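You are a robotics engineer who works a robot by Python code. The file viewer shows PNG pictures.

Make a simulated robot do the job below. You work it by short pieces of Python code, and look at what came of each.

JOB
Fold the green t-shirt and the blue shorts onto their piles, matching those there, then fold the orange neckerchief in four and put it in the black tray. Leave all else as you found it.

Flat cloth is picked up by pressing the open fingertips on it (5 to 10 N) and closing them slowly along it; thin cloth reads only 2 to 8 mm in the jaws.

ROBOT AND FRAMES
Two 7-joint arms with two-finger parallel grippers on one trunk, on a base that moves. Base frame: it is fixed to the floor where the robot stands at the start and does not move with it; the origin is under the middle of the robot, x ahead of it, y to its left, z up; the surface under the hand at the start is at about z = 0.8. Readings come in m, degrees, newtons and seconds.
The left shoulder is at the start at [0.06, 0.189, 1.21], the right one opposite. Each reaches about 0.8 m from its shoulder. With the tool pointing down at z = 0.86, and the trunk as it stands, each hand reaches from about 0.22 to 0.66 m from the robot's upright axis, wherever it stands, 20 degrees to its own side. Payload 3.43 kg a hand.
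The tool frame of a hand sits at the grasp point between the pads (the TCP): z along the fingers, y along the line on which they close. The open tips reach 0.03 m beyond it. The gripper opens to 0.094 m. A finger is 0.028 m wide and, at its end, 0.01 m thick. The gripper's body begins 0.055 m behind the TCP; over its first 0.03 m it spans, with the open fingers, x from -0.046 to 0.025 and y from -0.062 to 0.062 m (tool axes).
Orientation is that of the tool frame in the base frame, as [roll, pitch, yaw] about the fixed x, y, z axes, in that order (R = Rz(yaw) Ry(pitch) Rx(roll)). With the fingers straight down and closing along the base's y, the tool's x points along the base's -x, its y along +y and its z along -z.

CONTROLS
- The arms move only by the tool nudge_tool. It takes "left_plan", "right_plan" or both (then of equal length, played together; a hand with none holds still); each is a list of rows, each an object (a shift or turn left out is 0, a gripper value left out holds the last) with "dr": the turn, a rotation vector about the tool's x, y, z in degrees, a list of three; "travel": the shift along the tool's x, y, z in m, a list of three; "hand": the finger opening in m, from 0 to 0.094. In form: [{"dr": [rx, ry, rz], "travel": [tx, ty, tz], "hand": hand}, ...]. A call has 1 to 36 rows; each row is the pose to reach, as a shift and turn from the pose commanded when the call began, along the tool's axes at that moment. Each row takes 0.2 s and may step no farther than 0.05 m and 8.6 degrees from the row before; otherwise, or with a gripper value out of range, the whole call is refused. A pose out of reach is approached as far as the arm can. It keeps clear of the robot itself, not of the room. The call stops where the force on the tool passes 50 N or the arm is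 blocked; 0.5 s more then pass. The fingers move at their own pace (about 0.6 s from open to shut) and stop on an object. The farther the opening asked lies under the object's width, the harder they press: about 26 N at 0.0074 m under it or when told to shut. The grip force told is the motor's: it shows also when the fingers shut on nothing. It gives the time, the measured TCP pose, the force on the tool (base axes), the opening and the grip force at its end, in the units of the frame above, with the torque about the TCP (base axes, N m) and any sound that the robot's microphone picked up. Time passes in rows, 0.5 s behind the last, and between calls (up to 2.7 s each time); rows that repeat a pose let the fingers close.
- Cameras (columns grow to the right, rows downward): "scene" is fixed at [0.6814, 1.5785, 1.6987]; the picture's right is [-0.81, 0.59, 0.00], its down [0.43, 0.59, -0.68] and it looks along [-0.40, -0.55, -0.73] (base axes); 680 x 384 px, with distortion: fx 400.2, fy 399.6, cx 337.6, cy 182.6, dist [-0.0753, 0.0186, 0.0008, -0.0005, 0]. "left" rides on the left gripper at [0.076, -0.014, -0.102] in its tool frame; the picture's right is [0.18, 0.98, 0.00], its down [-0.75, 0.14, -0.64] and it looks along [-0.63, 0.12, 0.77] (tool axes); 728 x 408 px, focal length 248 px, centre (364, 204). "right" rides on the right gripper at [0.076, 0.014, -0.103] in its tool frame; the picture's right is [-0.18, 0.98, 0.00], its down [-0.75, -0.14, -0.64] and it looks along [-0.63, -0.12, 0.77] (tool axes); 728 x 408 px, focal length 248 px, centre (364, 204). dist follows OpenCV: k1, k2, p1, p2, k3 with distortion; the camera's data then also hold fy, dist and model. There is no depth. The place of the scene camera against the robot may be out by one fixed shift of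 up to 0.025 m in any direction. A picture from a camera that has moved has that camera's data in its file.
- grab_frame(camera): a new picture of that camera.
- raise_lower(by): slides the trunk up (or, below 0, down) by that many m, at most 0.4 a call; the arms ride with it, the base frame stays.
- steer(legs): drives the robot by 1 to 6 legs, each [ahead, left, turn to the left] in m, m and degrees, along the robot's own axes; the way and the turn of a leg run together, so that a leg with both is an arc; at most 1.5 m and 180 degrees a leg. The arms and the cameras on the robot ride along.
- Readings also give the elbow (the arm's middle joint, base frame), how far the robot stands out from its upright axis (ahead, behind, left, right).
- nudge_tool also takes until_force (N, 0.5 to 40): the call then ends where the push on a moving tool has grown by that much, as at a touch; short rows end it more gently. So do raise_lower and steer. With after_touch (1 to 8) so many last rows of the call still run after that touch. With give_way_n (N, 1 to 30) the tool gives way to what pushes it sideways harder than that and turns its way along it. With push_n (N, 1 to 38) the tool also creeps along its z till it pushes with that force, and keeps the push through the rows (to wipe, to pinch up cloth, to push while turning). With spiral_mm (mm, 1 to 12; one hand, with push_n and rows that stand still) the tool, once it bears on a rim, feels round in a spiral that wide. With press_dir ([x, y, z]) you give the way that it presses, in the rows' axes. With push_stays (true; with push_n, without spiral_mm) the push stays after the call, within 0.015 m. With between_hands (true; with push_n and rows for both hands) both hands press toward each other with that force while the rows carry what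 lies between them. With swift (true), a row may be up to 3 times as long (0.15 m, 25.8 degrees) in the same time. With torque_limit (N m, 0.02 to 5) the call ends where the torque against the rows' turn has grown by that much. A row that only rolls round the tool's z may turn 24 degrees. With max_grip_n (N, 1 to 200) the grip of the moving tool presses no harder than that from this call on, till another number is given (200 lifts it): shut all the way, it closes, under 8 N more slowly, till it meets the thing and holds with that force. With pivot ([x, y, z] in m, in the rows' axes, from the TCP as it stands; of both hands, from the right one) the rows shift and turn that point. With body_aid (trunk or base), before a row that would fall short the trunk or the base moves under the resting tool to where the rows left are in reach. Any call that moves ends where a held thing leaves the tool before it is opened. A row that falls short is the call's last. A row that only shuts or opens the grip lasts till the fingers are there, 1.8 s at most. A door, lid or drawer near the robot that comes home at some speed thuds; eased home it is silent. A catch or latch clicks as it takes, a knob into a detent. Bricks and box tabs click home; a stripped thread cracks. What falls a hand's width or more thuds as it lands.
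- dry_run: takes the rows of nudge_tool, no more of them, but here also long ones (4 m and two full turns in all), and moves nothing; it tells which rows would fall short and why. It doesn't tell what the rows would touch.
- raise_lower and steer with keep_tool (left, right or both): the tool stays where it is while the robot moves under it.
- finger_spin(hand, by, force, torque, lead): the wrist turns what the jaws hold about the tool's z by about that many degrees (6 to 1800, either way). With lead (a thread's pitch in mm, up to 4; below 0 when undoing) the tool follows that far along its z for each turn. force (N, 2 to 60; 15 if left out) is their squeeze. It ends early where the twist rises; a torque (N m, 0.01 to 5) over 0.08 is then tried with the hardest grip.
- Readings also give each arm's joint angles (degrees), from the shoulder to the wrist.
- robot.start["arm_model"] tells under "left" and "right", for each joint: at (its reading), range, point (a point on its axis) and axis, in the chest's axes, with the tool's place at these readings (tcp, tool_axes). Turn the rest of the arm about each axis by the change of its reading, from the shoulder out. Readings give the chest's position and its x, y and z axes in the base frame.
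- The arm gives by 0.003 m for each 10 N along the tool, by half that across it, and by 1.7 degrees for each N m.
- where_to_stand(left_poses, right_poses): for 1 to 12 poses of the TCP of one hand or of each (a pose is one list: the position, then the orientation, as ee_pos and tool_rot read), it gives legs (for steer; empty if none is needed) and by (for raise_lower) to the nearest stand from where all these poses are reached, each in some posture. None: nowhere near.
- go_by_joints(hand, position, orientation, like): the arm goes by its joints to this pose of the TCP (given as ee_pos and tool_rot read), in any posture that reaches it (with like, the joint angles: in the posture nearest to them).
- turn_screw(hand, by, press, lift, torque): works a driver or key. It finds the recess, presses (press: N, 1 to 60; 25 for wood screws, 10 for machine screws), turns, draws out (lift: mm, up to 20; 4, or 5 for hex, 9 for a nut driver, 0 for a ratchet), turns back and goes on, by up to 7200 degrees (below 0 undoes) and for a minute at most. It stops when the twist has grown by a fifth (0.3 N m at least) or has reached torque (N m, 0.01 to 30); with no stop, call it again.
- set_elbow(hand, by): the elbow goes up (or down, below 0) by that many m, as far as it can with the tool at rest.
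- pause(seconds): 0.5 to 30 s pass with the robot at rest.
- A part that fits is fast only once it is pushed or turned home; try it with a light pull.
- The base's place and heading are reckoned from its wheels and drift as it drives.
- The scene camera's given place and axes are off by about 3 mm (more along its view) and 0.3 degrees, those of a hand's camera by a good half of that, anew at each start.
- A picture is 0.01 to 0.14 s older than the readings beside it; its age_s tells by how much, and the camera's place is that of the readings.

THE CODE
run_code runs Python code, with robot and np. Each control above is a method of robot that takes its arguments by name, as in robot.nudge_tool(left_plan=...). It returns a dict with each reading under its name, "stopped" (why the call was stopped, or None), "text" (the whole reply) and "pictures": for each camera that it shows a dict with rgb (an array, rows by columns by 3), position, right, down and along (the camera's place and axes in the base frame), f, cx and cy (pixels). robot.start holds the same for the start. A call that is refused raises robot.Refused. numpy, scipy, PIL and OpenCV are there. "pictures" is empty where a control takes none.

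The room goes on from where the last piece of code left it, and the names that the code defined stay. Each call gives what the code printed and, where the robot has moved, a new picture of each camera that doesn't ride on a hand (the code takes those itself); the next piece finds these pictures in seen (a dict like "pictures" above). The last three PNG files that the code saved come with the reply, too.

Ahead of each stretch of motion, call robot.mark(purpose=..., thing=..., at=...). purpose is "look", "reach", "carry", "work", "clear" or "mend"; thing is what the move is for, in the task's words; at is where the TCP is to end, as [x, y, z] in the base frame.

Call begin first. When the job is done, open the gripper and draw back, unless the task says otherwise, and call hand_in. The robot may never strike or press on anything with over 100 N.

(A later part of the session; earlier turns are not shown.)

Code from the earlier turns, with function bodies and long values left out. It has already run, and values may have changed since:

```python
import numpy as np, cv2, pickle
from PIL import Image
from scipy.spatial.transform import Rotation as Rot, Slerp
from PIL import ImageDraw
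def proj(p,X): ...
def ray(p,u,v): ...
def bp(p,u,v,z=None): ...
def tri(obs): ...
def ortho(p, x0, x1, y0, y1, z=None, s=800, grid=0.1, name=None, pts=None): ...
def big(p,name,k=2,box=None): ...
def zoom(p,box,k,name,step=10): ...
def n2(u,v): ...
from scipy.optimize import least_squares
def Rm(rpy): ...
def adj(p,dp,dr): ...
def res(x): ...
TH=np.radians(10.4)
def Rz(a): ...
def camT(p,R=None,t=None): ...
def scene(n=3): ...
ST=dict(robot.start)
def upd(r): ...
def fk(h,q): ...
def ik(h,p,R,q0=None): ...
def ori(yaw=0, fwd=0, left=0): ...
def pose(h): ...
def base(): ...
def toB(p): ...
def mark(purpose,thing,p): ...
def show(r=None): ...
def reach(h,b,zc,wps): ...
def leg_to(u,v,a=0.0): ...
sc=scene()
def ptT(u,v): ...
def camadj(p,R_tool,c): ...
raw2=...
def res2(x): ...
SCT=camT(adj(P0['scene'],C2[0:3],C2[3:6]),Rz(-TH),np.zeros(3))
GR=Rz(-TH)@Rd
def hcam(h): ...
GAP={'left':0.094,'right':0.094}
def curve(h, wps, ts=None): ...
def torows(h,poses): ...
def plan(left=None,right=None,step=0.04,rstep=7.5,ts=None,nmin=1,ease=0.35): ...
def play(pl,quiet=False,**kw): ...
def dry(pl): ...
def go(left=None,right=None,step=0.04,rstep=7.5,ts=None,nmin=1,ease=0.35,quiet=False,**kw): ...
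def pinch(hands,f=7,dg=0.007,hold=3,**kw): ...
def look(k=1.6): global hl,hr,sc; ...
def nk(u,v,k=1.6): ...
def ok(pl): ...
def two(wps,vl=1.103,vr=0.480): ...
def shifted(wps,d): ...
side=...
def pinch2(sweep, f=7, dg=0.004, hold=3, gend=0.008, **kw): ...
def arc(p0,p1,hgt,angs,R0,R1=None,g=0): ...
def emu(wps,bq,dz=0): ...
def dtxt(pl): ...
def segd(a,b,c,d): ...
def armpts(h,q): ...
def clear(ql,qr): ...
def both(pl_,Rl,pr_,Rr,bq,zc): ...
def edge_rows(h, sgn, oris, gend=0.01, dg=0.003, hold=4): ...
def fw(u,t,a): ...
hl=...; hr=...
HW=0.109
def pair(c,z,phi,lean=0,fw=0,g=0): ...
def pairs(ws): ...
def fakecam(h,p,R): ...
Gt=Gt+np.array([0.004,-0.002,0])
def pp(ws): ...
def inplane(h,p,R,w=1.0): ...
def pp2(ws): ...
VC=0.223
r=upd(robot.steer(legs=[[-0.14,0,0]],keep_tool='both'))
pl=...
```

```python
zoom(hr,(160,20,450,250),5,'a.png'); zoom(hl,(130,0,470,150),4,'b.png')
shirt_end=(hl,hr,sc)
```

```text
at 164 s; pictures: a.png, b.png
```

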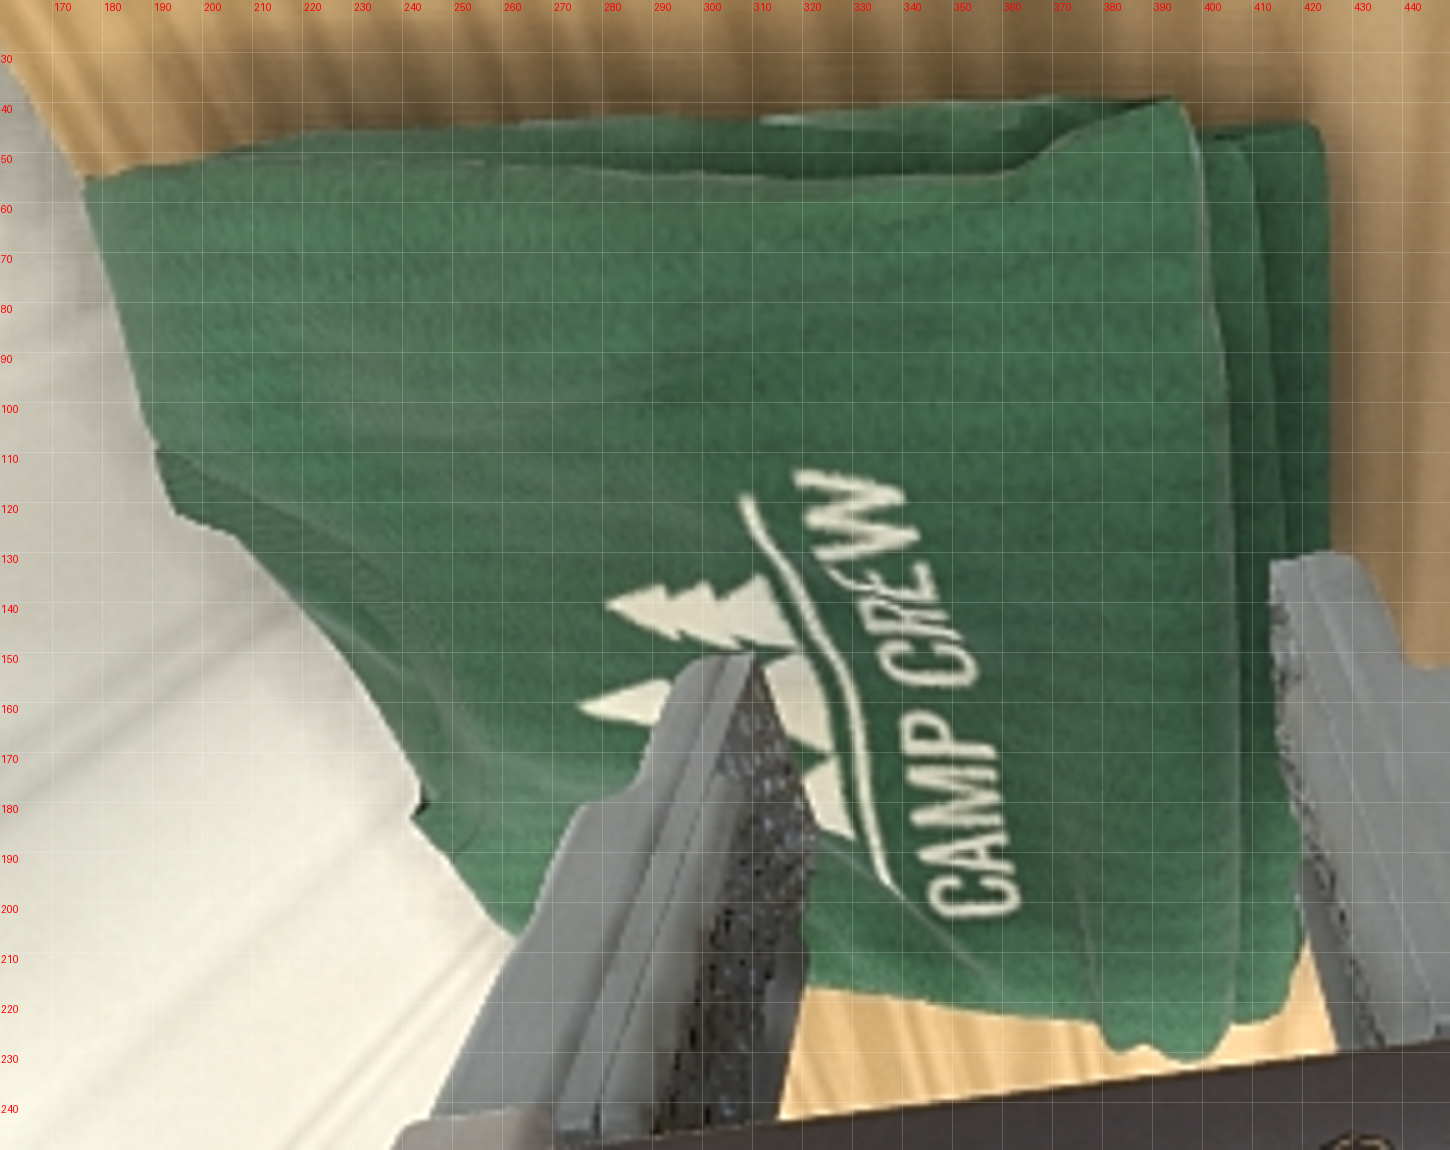

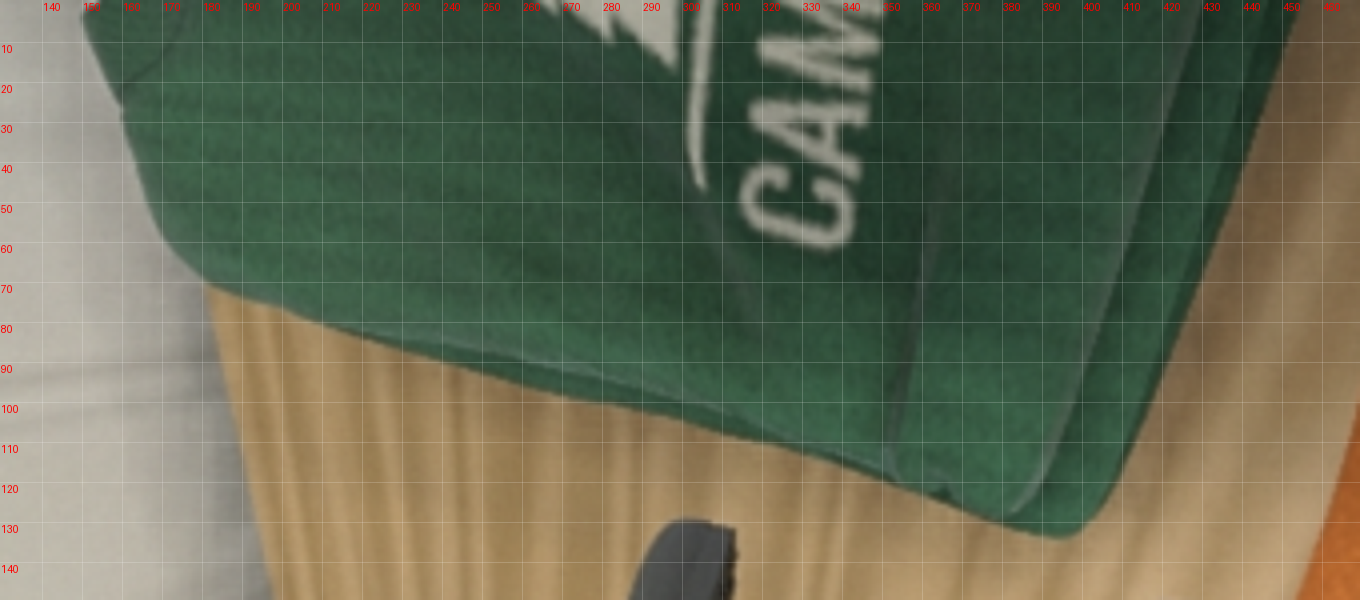

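```python
for nm,a,b_ in[('lineR',(308.5,118.5),(85,131)),('lineL',(338,197.5),(105,152.5)),('treeM',(275,161),(66,155.5)),('treeR',(280,140.5),(72,147.5)),('peakR',(194,122),(14,169.5)),('peakL',(241.5,183),(30,201.5)),('foldR',(395,40),(111,110.5))]:
    X,e=tri([(hr,*a),(sc,*b_)]);print(nm,np.round(X,3),e)
print(tri([(hl,305,47),(sc,105,152.5)]))
```

```text
lineR [0.816 0.149 0.877] [array([2.7, 0.4]), array([-1.2, -0.2])]
lineL [0.815 0.29  0.87 ] [array([3.4, 0.5]), array([-2.1,  0. ])]
treeM [0.907 0.22  0.876] [array([3.2, 0.2]), array([-1.8, -0.4])]
treeR [0.88  0.186 0.871] [array([5. , 0.5]), array([-2.5, -0.5])]
peakR [1.045 0.157 0.874] [array([3.9, 0.2]), array([-2. , -0.8])]
peakL [1.057 0.302 0.855] [array([ 3.9, -0. ]), array([-3. , -0.7])]
foldR [0.702 0.081 0.86 ] [array([3.4, 0.7]), array([-1. ,  0.1])]
(array([0.8093845 , 0.2933977 , 0.86762984]), [array([-1.3, -1. ]), array([0.5, 0.1])])
at 164 s; pictures: none, as the robot has not moved
```

```python
sc=scene(6)
zoom(sc,(395,265,545,384),9,'a.png')
ortho(sc,0.28,0.7,1.15,1.65,z=0.83,s=2200,grid=0.05,name='o.png')
cL=camT(raw2['left'],Rz(-TH),np.zeros(3))
print('leg foot',bp(cL,*n2(1005,125),0.0),'table end',bp(cL,*n2(1440,442)),bp(cL,*n2(1140,632)), 'rail',bp(cL,*n2(1105,150),0.0))
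```

```text
leg foot [0.32411435 1.73941599 0.        ] table end [0.3982621  1.79143367 0.803     ] [0.72551809 1.77874196 0.803     ] rail [0.32912309 1.95890368 0.        ]
at 164 s; pictures: a.png, o.png
```

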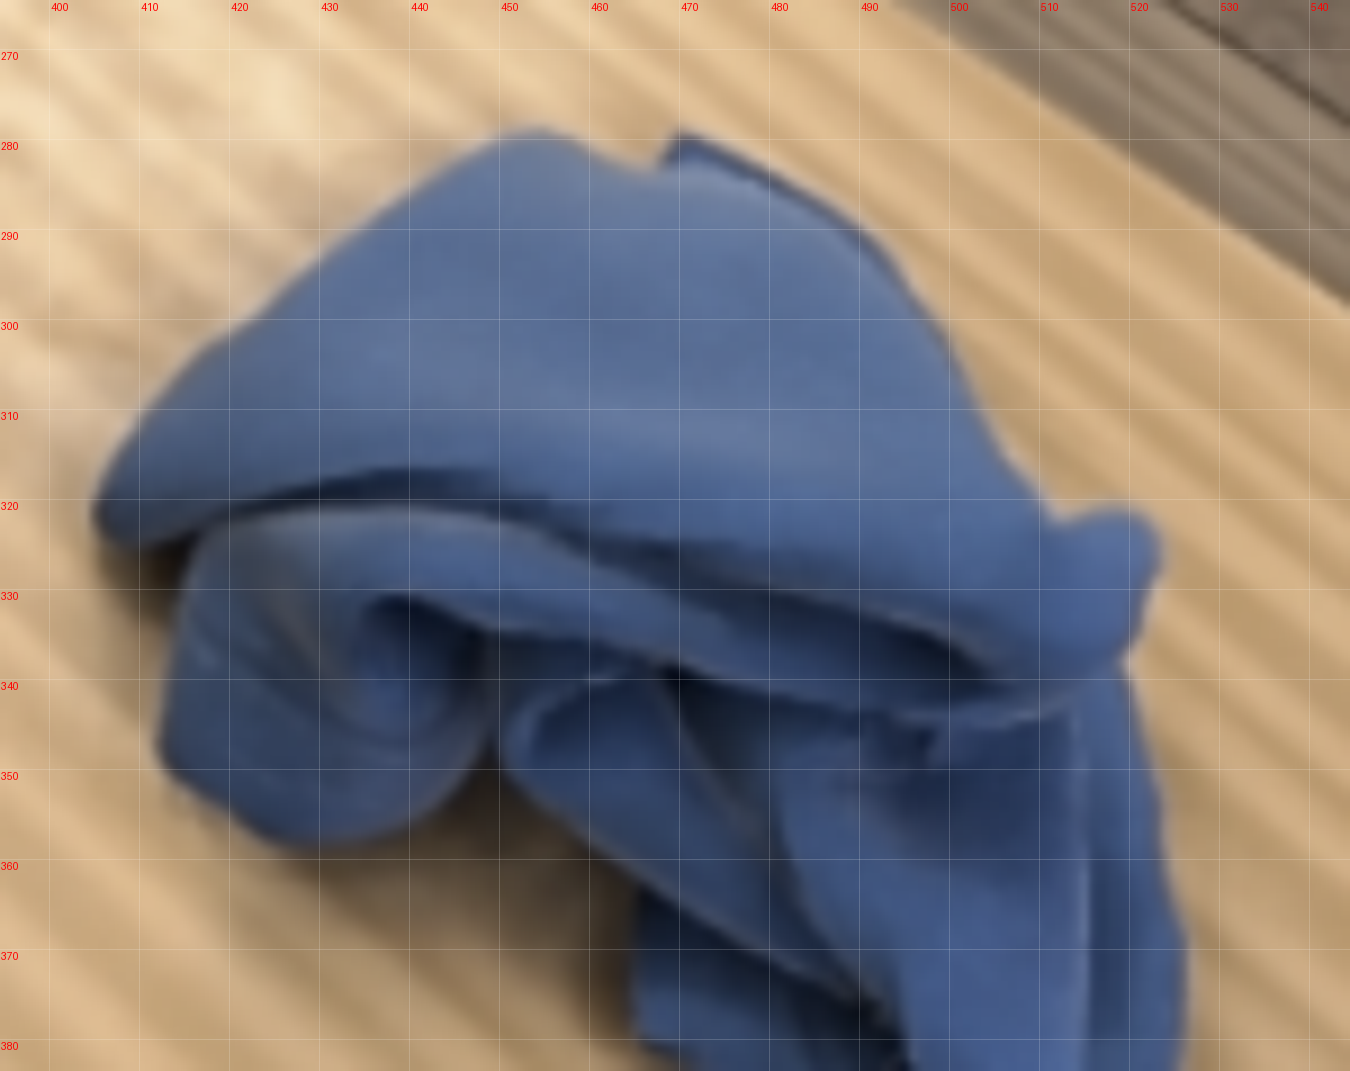

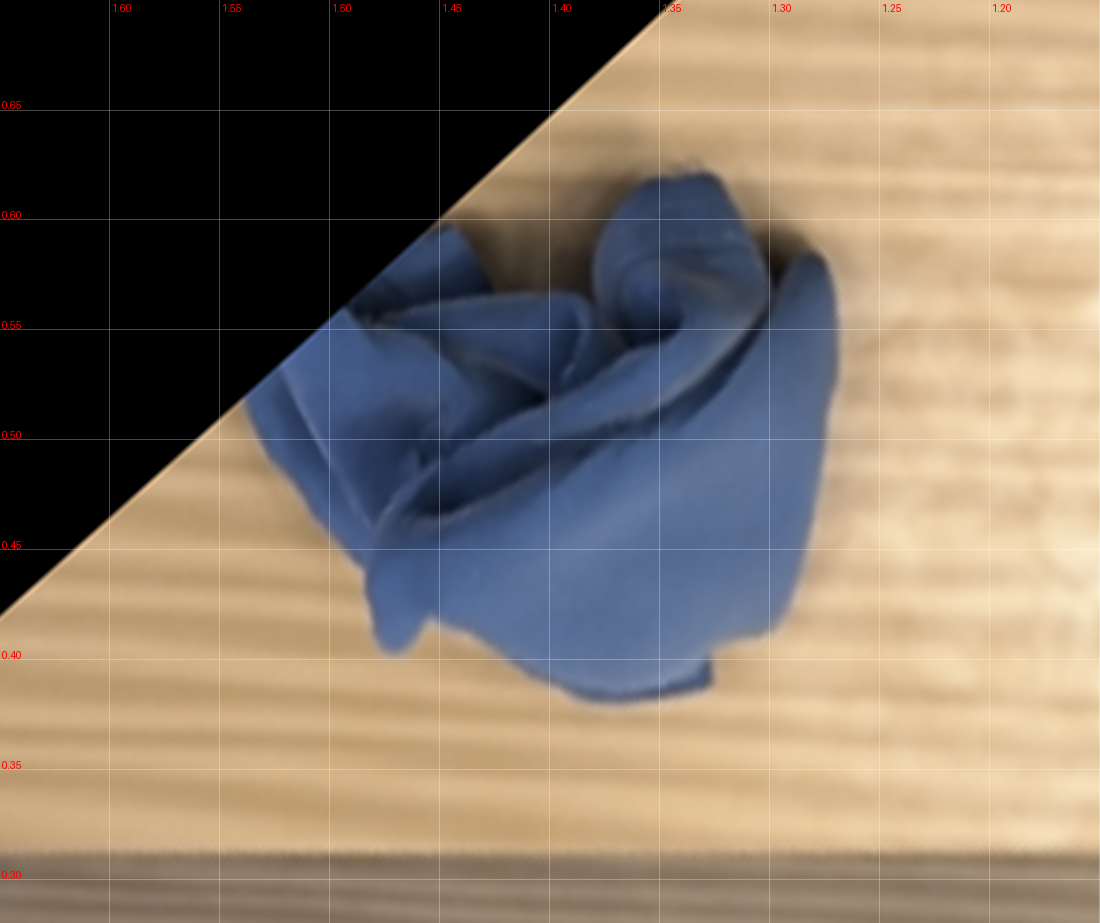

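```python
mark('reach','blue shorts',[0.55,1.42,1.03])
r=upd(robot.steer(legs=[leg_to(0.09,1.31,0)]));show(r);look(2)
```

```text
t 169.6 base [ 0.096  1.328 -0.209] chest z 1.4113 stopped None
left [0.6043 1.4333 1.03  ] z [ 0.37 -0.06 -0.92] y [-0.93 -0.   -0.38] F [-0.6  0.   0.1] gap 0.0598 0.0 q [-9.9, 38.1, 67.8, 52.6, 10.5, -0.9, 89.1]
right [0.6043 1.2156 1.0293] z [ 0.38  0.06 -0.92] y [-0.93  0.   -0.38] F [0.5 0.1 0. ] gap 0.0598 0.1 q [-10.8, 39.3, 65.4, 54.3, 15.3, -1.7, -95.5]
  > stops so far: 1
at 170 s; pictures: scene, l.png, r.png, s.png
```

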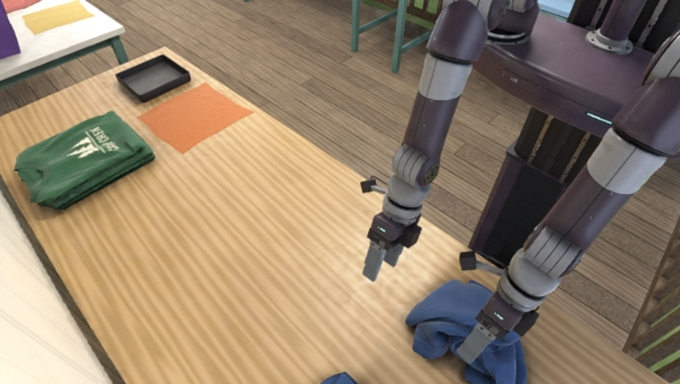

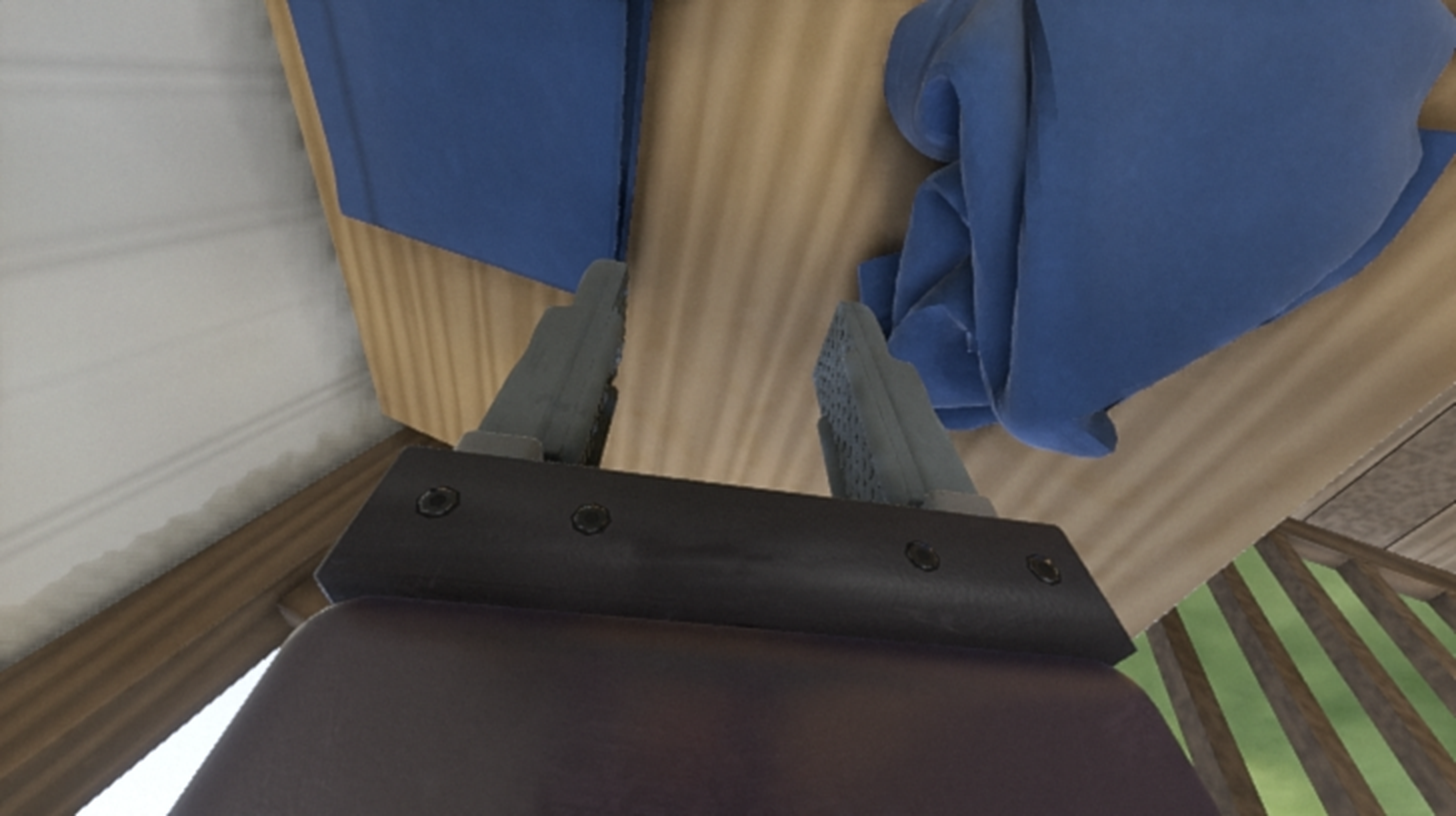

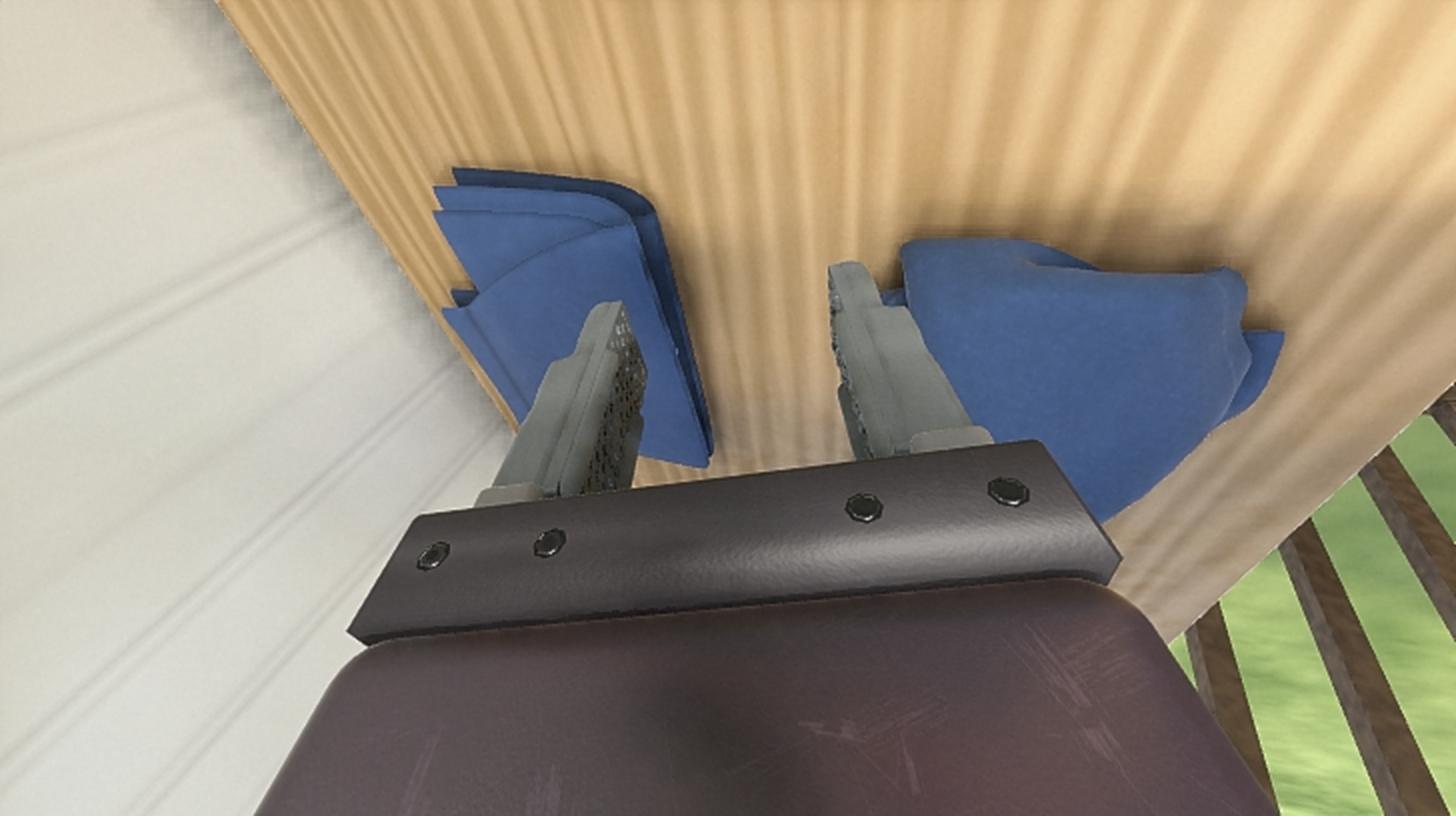

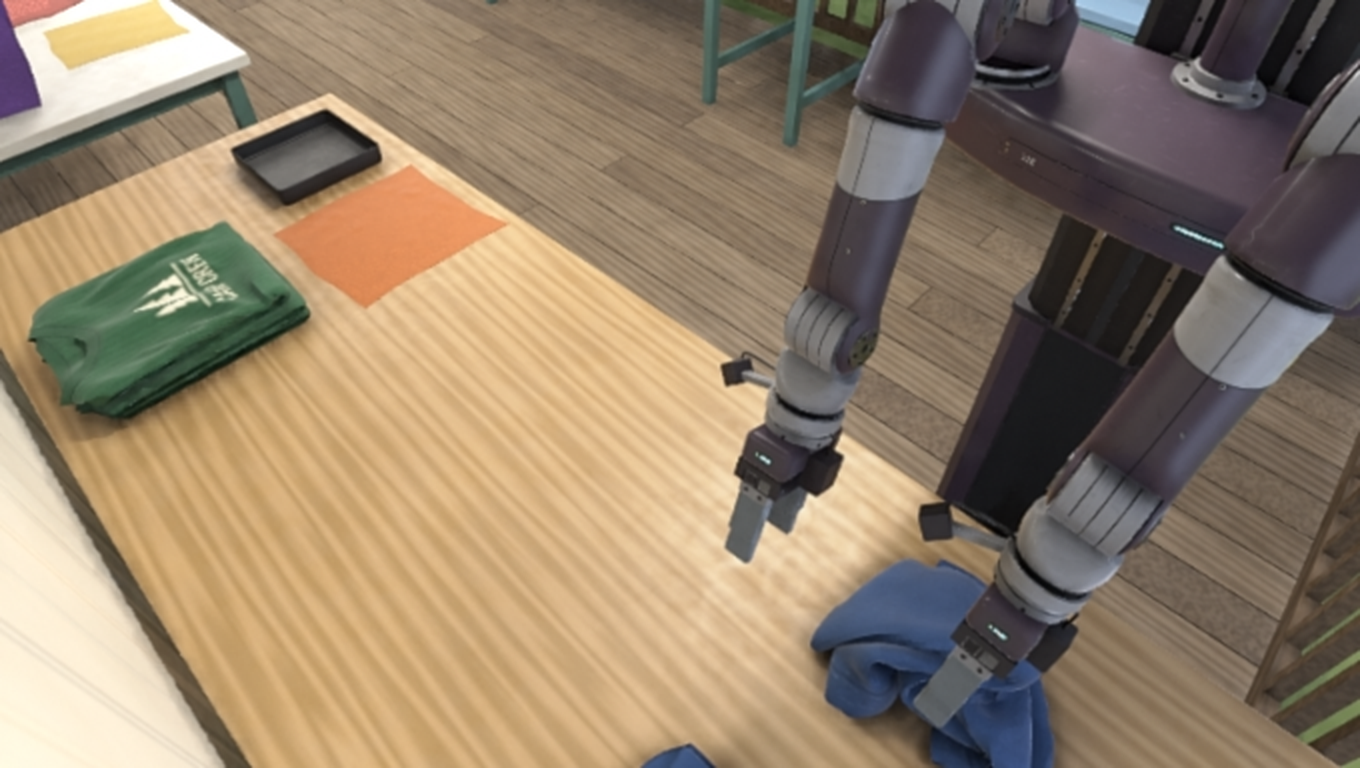

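```python
def havg(h,n=6):
    cs=[hcam(h) for _ in range(n)]; c=dict(cs[0]); c['f32']=np.mean([x['rgb'].astype(np.float32) for x in cs],0); c['rgb']=c['f32'].round().astype(np.uint8); return c
def enh(c,box,k,name=None,step=20):
    a=c.get('f32',c['rgb'].astype(np.float32))[box[1]:box[3],box[0]:box[2]]
    g=a[...,2]*0.6+a[...,1]*0.4; blue=(a[...,2]>a[...,0]+5)
    lo,hi=np.percentile(g[blue],[1,99.5]) if blue.sum()>50 else (0,255)
    g=np.clip((g-lo)/(hi-lo),0,1)**0.8
    g=cv2.resize(g,None,fx=k,fy=k,interpolation=cv2.INTER_CUBIC); g=np.clip(g+1.0*(g-cv2.GaussianBlur(g,(0,0),4*k)),0,1)
    m=cv2.resize(blue.astype(np.float32),None,fx=k,fy=k)[...,None]
    im=Image.fromarray((m*g[...,None]*[215,225,255]+(1-m)*np.array([150,110,60])).astype(np.uint8)); D=ImageDraw.Draw(im,'RGBA')
    for u in range((box[0]//step+1)*step,box[2],step): D.text(((u-box[0]+.5)*k,1),'|%d'%u,fill=(255,0,0,255))
    for v in range((box[1]//step+1)*step,box[3],step): D.text((1,(v-box[1]+.5)*k-5),'-%d'%v,fill=(255,0,0,255))
    if name: im.save(name)
    return im
hl=havg('left');hr=havg('right');heapL,heapR=hl,hr
enh(hl,(410,0,728,240),5,'a.png');enh(hr,(430,100,660,270),6,'b.png');enh(hl,(130,0,340,160),6,'c.png')
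print(np.round(bp(hr,*n2(1284,332),0.806),3),np.round(bp(sc,469.5,279,0.806),3),np.round(bp(hl,*n2(859,263),0.806),3),np.round(bp(sc,465.5,381,0.806),3))
```

```text
[0.39  1.338 0.806] [0.373 1.322 0.806] [0.594 1.458 0.806] [0.589 1.446 0.806]
at 170 s; pictures: a.png, b.png, c.png
```

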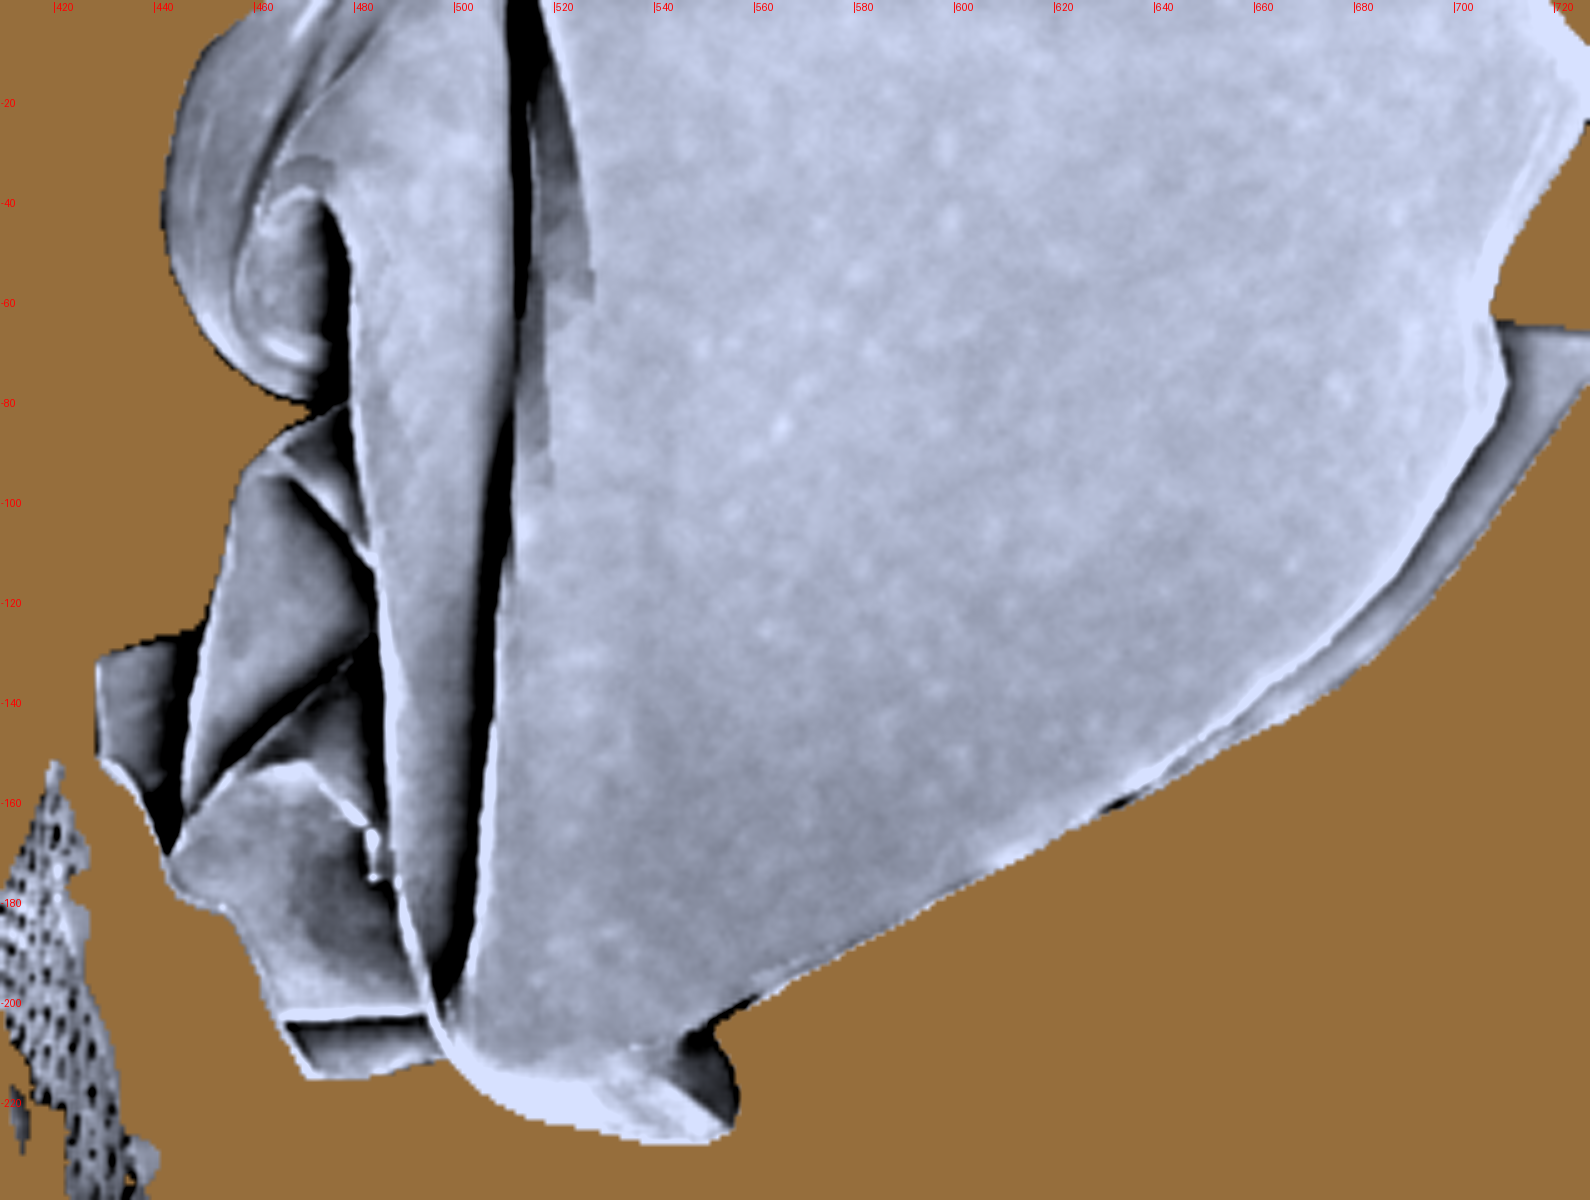

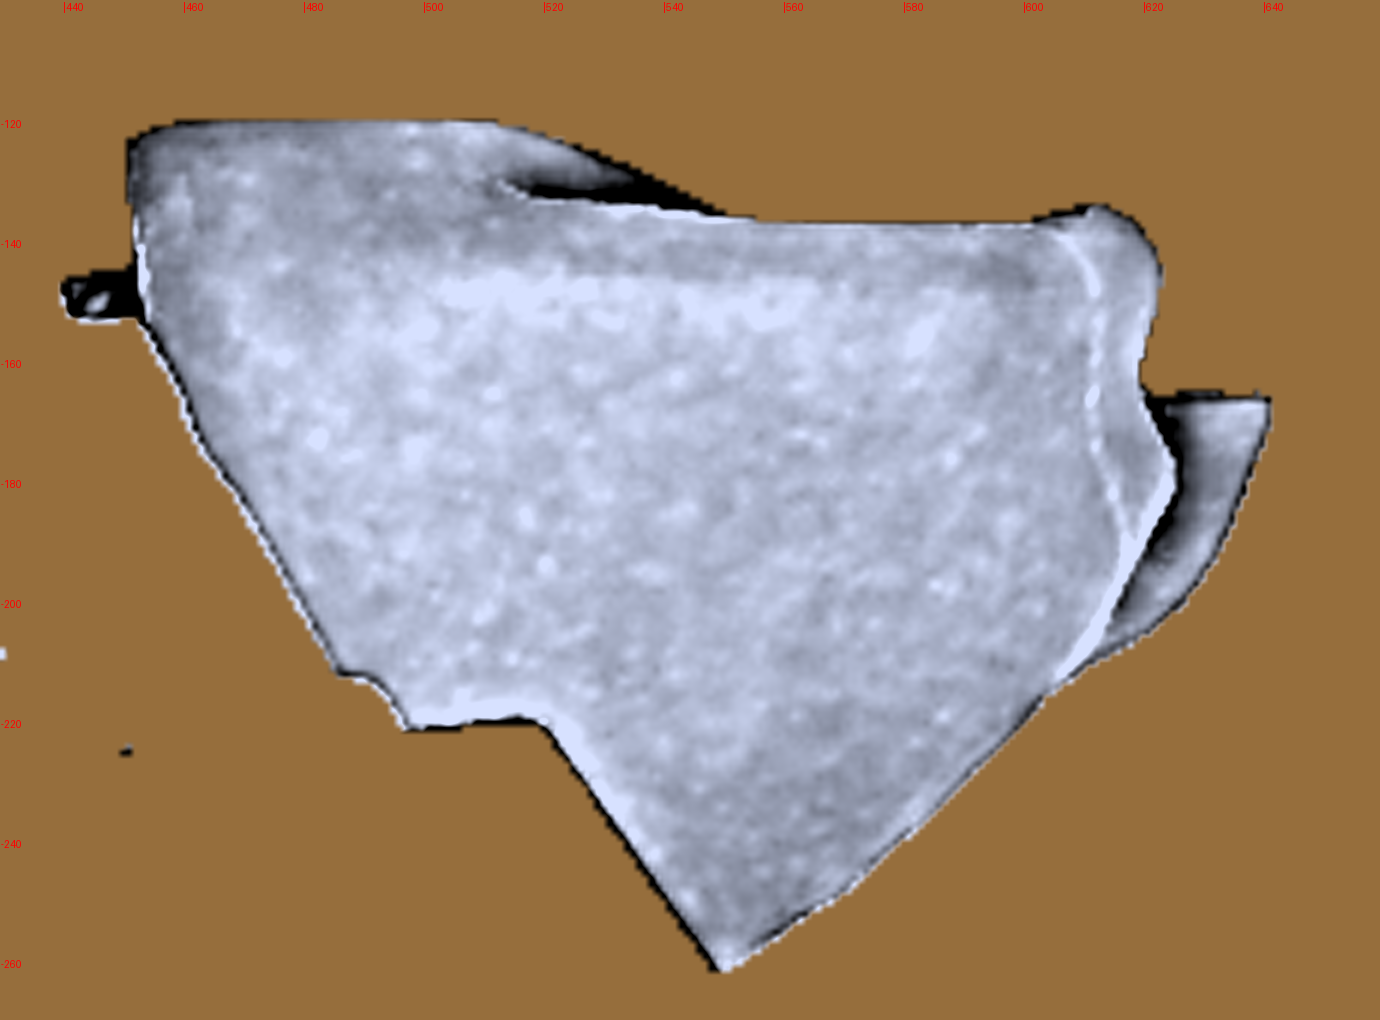

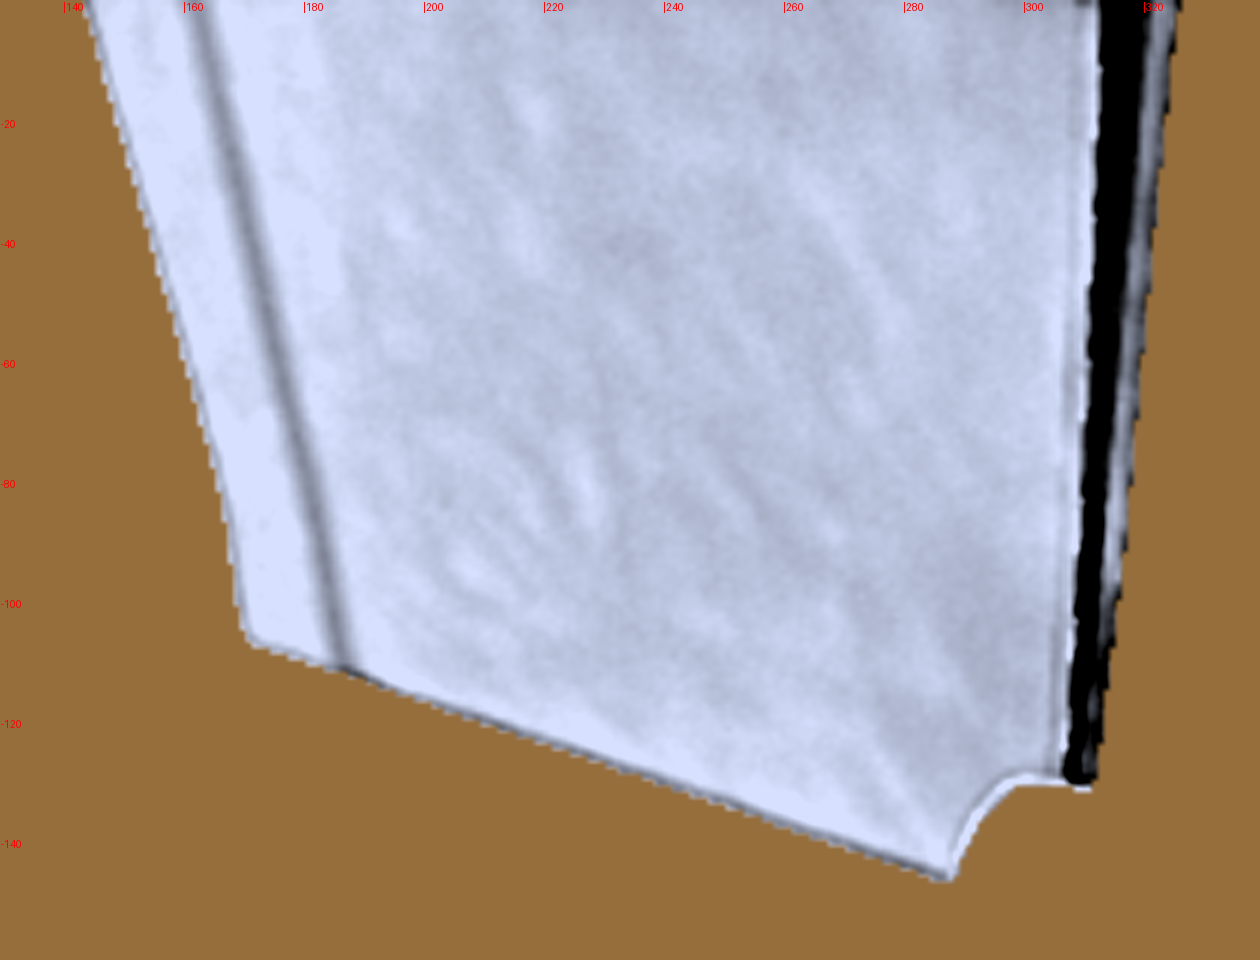

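```python
def tipfit(obs):
    # obs: list of (hand, sign, (u,v) native scene px) for fingertip centres
    def f(x):
        r=[]
        for h,sg,uv in obs:
            p,R=pose(h); r+=list(proj(SCT,p+R@[0,sg*(ST[h+'_finger_gap']/2+0.005),0.029]+[x[0],x[1],0])-uv)
        return r
    s=least_squares(f,[0,0]); print('drift fix',np.round(s.x,4),np.round(s.fun,1)); return s.x
tipfit([('left',-1,n2(930,719)),('right',-1,n2(738,556)),('right',1,n2(779,528))])
Gt=Gt+np.array([-0.005,-0.012,0])
mark('reach','blue shorts',[0.385,1.335,0.84])
r=upd(robot.steer(legs=[[-0.09,0,0]]))
pl=plan(right=[([0.42,1.30,0.99],inplane('right',[0.42,1.30,0.99],ori(35,4),1),0.05),([0.385,1.335,0.92],ori(0),0.045)],left=[([0.47,1.55,1.06],inplane('left',[0.47,1.55,1.06],ori(70,5),1),0.06),([0.45,1.58,1.08],ori(60,0),0.06)],ts=[0.62,1],step=0.04,rstep=8.2,ease=0.25)
if ok(pl):
    play(pl);hr=havg('right');hl=havg('left');big(hr,'r.png',2);enh(hr,(250,60,728,300),3,'a.png')
    ortho(hr,0.3,0.55,1.2,1.5,z=0.806,s=3000,grid=0.02,name='o.png')
```

```text
drift fix [-0.0036 -0.0112] [ 1.  -1.9 -0.5  1.3 -0.7  1.1]
DRY 14 right hand would fall short: row 14 (row 14: joint 5 at its end (1 is at the shoulder); short by 0.014 m and 5.0 degrees; another posture of the arm reaches the last pose; with body_aid the robot looks for a place from which the rows are in reach)
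at 171 s; pictures: scene
```

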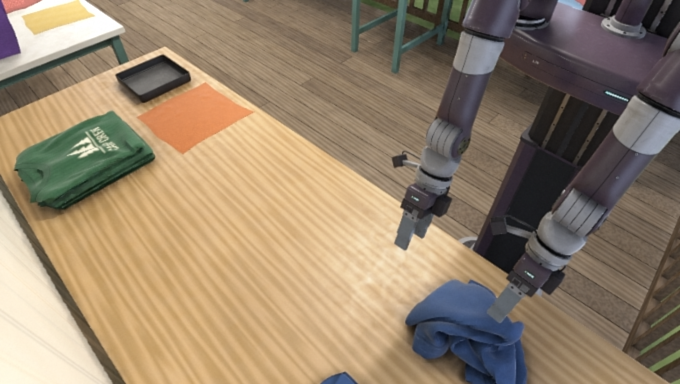

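```python
def ip(h,p,R,g=None,w=1): return (p,inplane(h,p,R,w),g)
pl=plan(right=[ip('right',[0.47,1.235,1.03],ori(88,0),0.055),([0.42,1.31,1.0],ori(15),0.05),([0.385,1.335,0.92],ori(0),0.045)],left=[ip('left',[0.48,1.47,1.05],ori(88,0),0.06),([0.46,1.56,1.08],ori(20,0),0.06),([0.45,1.58,1.08],ori(0,0),0.06)],ts=[0.22,0.8,1],step=0.04,rstep=8.2,ease=0.1)
if ok(pl):
    play(pl);hr=havg('right');hl=havg('left');big(hr,'r.png',2);enh(hr,(250,60,728,300),3,'a.png')
    ortho(hr,0.3,0.55,1.2,1.5,z=0.806,s=3000,grid=0.02,name='o.png')
```

```text
DRY 17 right hand would fall short: row 3, 4, 5, 6, 7, 8, 9, 10, 11, 12, 13, 14, 15, 16, 17 (row 3: the arm can't take that pose from this posture; short by 0.012 m and 6.0 degrees; another posture of the arm reaches the last pose; with body_aid the robot looks for a place from which the rows are in reach)
at 171 s; pictures: scene
```

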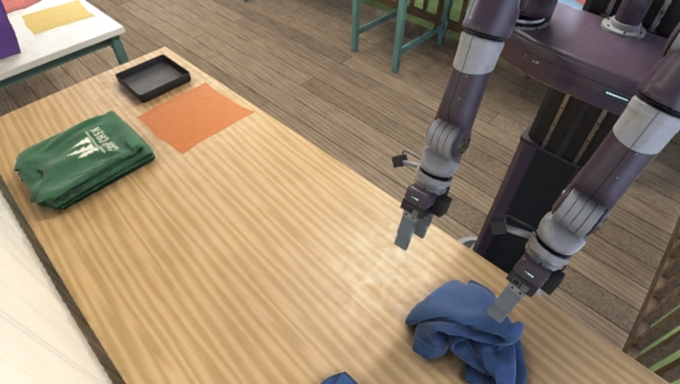

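```python
def byj(h,p,R,like):
    b=base(); Rb=Rz(np.radians(b[2])); q,e,ea=ik(h,Rb.T@(np.array(p)-[b[0],b[1],ST['chest position'][2]]),Rb.T@R,like); print('ik',np.round(q),round(e,1))
    r=upd(robot.go_by_joints(hand=h,position=[float(x) for x in GR.T@(np.array(p)-Gt)],orientation=[float(x) for x in Rot.from_matrix(GR.T@R).as_euler('xyz',degrees=True)],like=[float(x) for x in q])); show(r); return r
pl=plan(left=[ip('left',[0.48,1.47,1.05],ori(88,0),0.06),([0.46,1.56,1.08],ori(20,0),0.06),([0.45,1.58,1.08],ori(0,0),0.06)],ts=[0.22,0.8,1],step=0.04,rstep=8.2,ease=0.1)
if ok(pl):
    play(pl)
    byj('right',[0.385,1.335,0.93],ori(0),[-30,50,35,80,0,15,30])
    hr=havg('right');hl=havg('left');big(hr,'r.png',2);enh(hr,(250,60,728,300),3,'a.png')
    ortho(hr,0.3,0.55,1.2,1.5,z=0.806,s=3000,grid=0.02,name='o.png')
```

```text
rows 16
t 174.9 base [ 1.000e-03  1.314e+00 -4.090e-01] chest z 1.4111 stopped None
left [0.4512 1.5808 1.0788] z [ 0. -0. -1.] y [-0.  1. -0.] F [-0.5  0.4  0.2] gap 0.0598 0.0 q [11.9, 32.9, 55.6, 65.8, 0.3, 25.3, -11.7]
right [0.5083 1.2053 1.03  ] z [ 0.38  0.06 -0.92] y [-0.93  0.   -0.38] F [ 0.4  0.3 -0.1] gap 0.0598 0.0 q [-10.8, 39.3, 65.4, 54.3, 15.3, -1.7, -95.5]
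  > left joints allow a turn about the tool's z of: [160.0, -180.0]
  > stops so far: 1
ik [-33.  72.  32.  64.  -0.  12.  33.] 0.0
t 177.3 base [ 1.000e-03  1.314e+00 -4.090e-01] chest z 1.4107 stopped None
left [0.4514 1.581  1.0788] z [ 0. -0. -1.] y [ 0.  1. -0.] F [-0.   0.3  0.2] gap 0.0598 0.0 q [11.8, 35.6, 49.8, 70.8, 0.3, 23.7, -11.9]
right [0.3848 1.3353 0.9302] z [ 0. -0. -1.] y [ 0.  1. -0.] F [ 0.4  0.4 -0.2] gap 0.0598 0.1 q [-33.5, 69.7, 34.6, 63.5, -1.4, 12.1, 34.8]
  > stops so far: 1
at 177 s; pictures: scene, r.png, a.png, o.png
```

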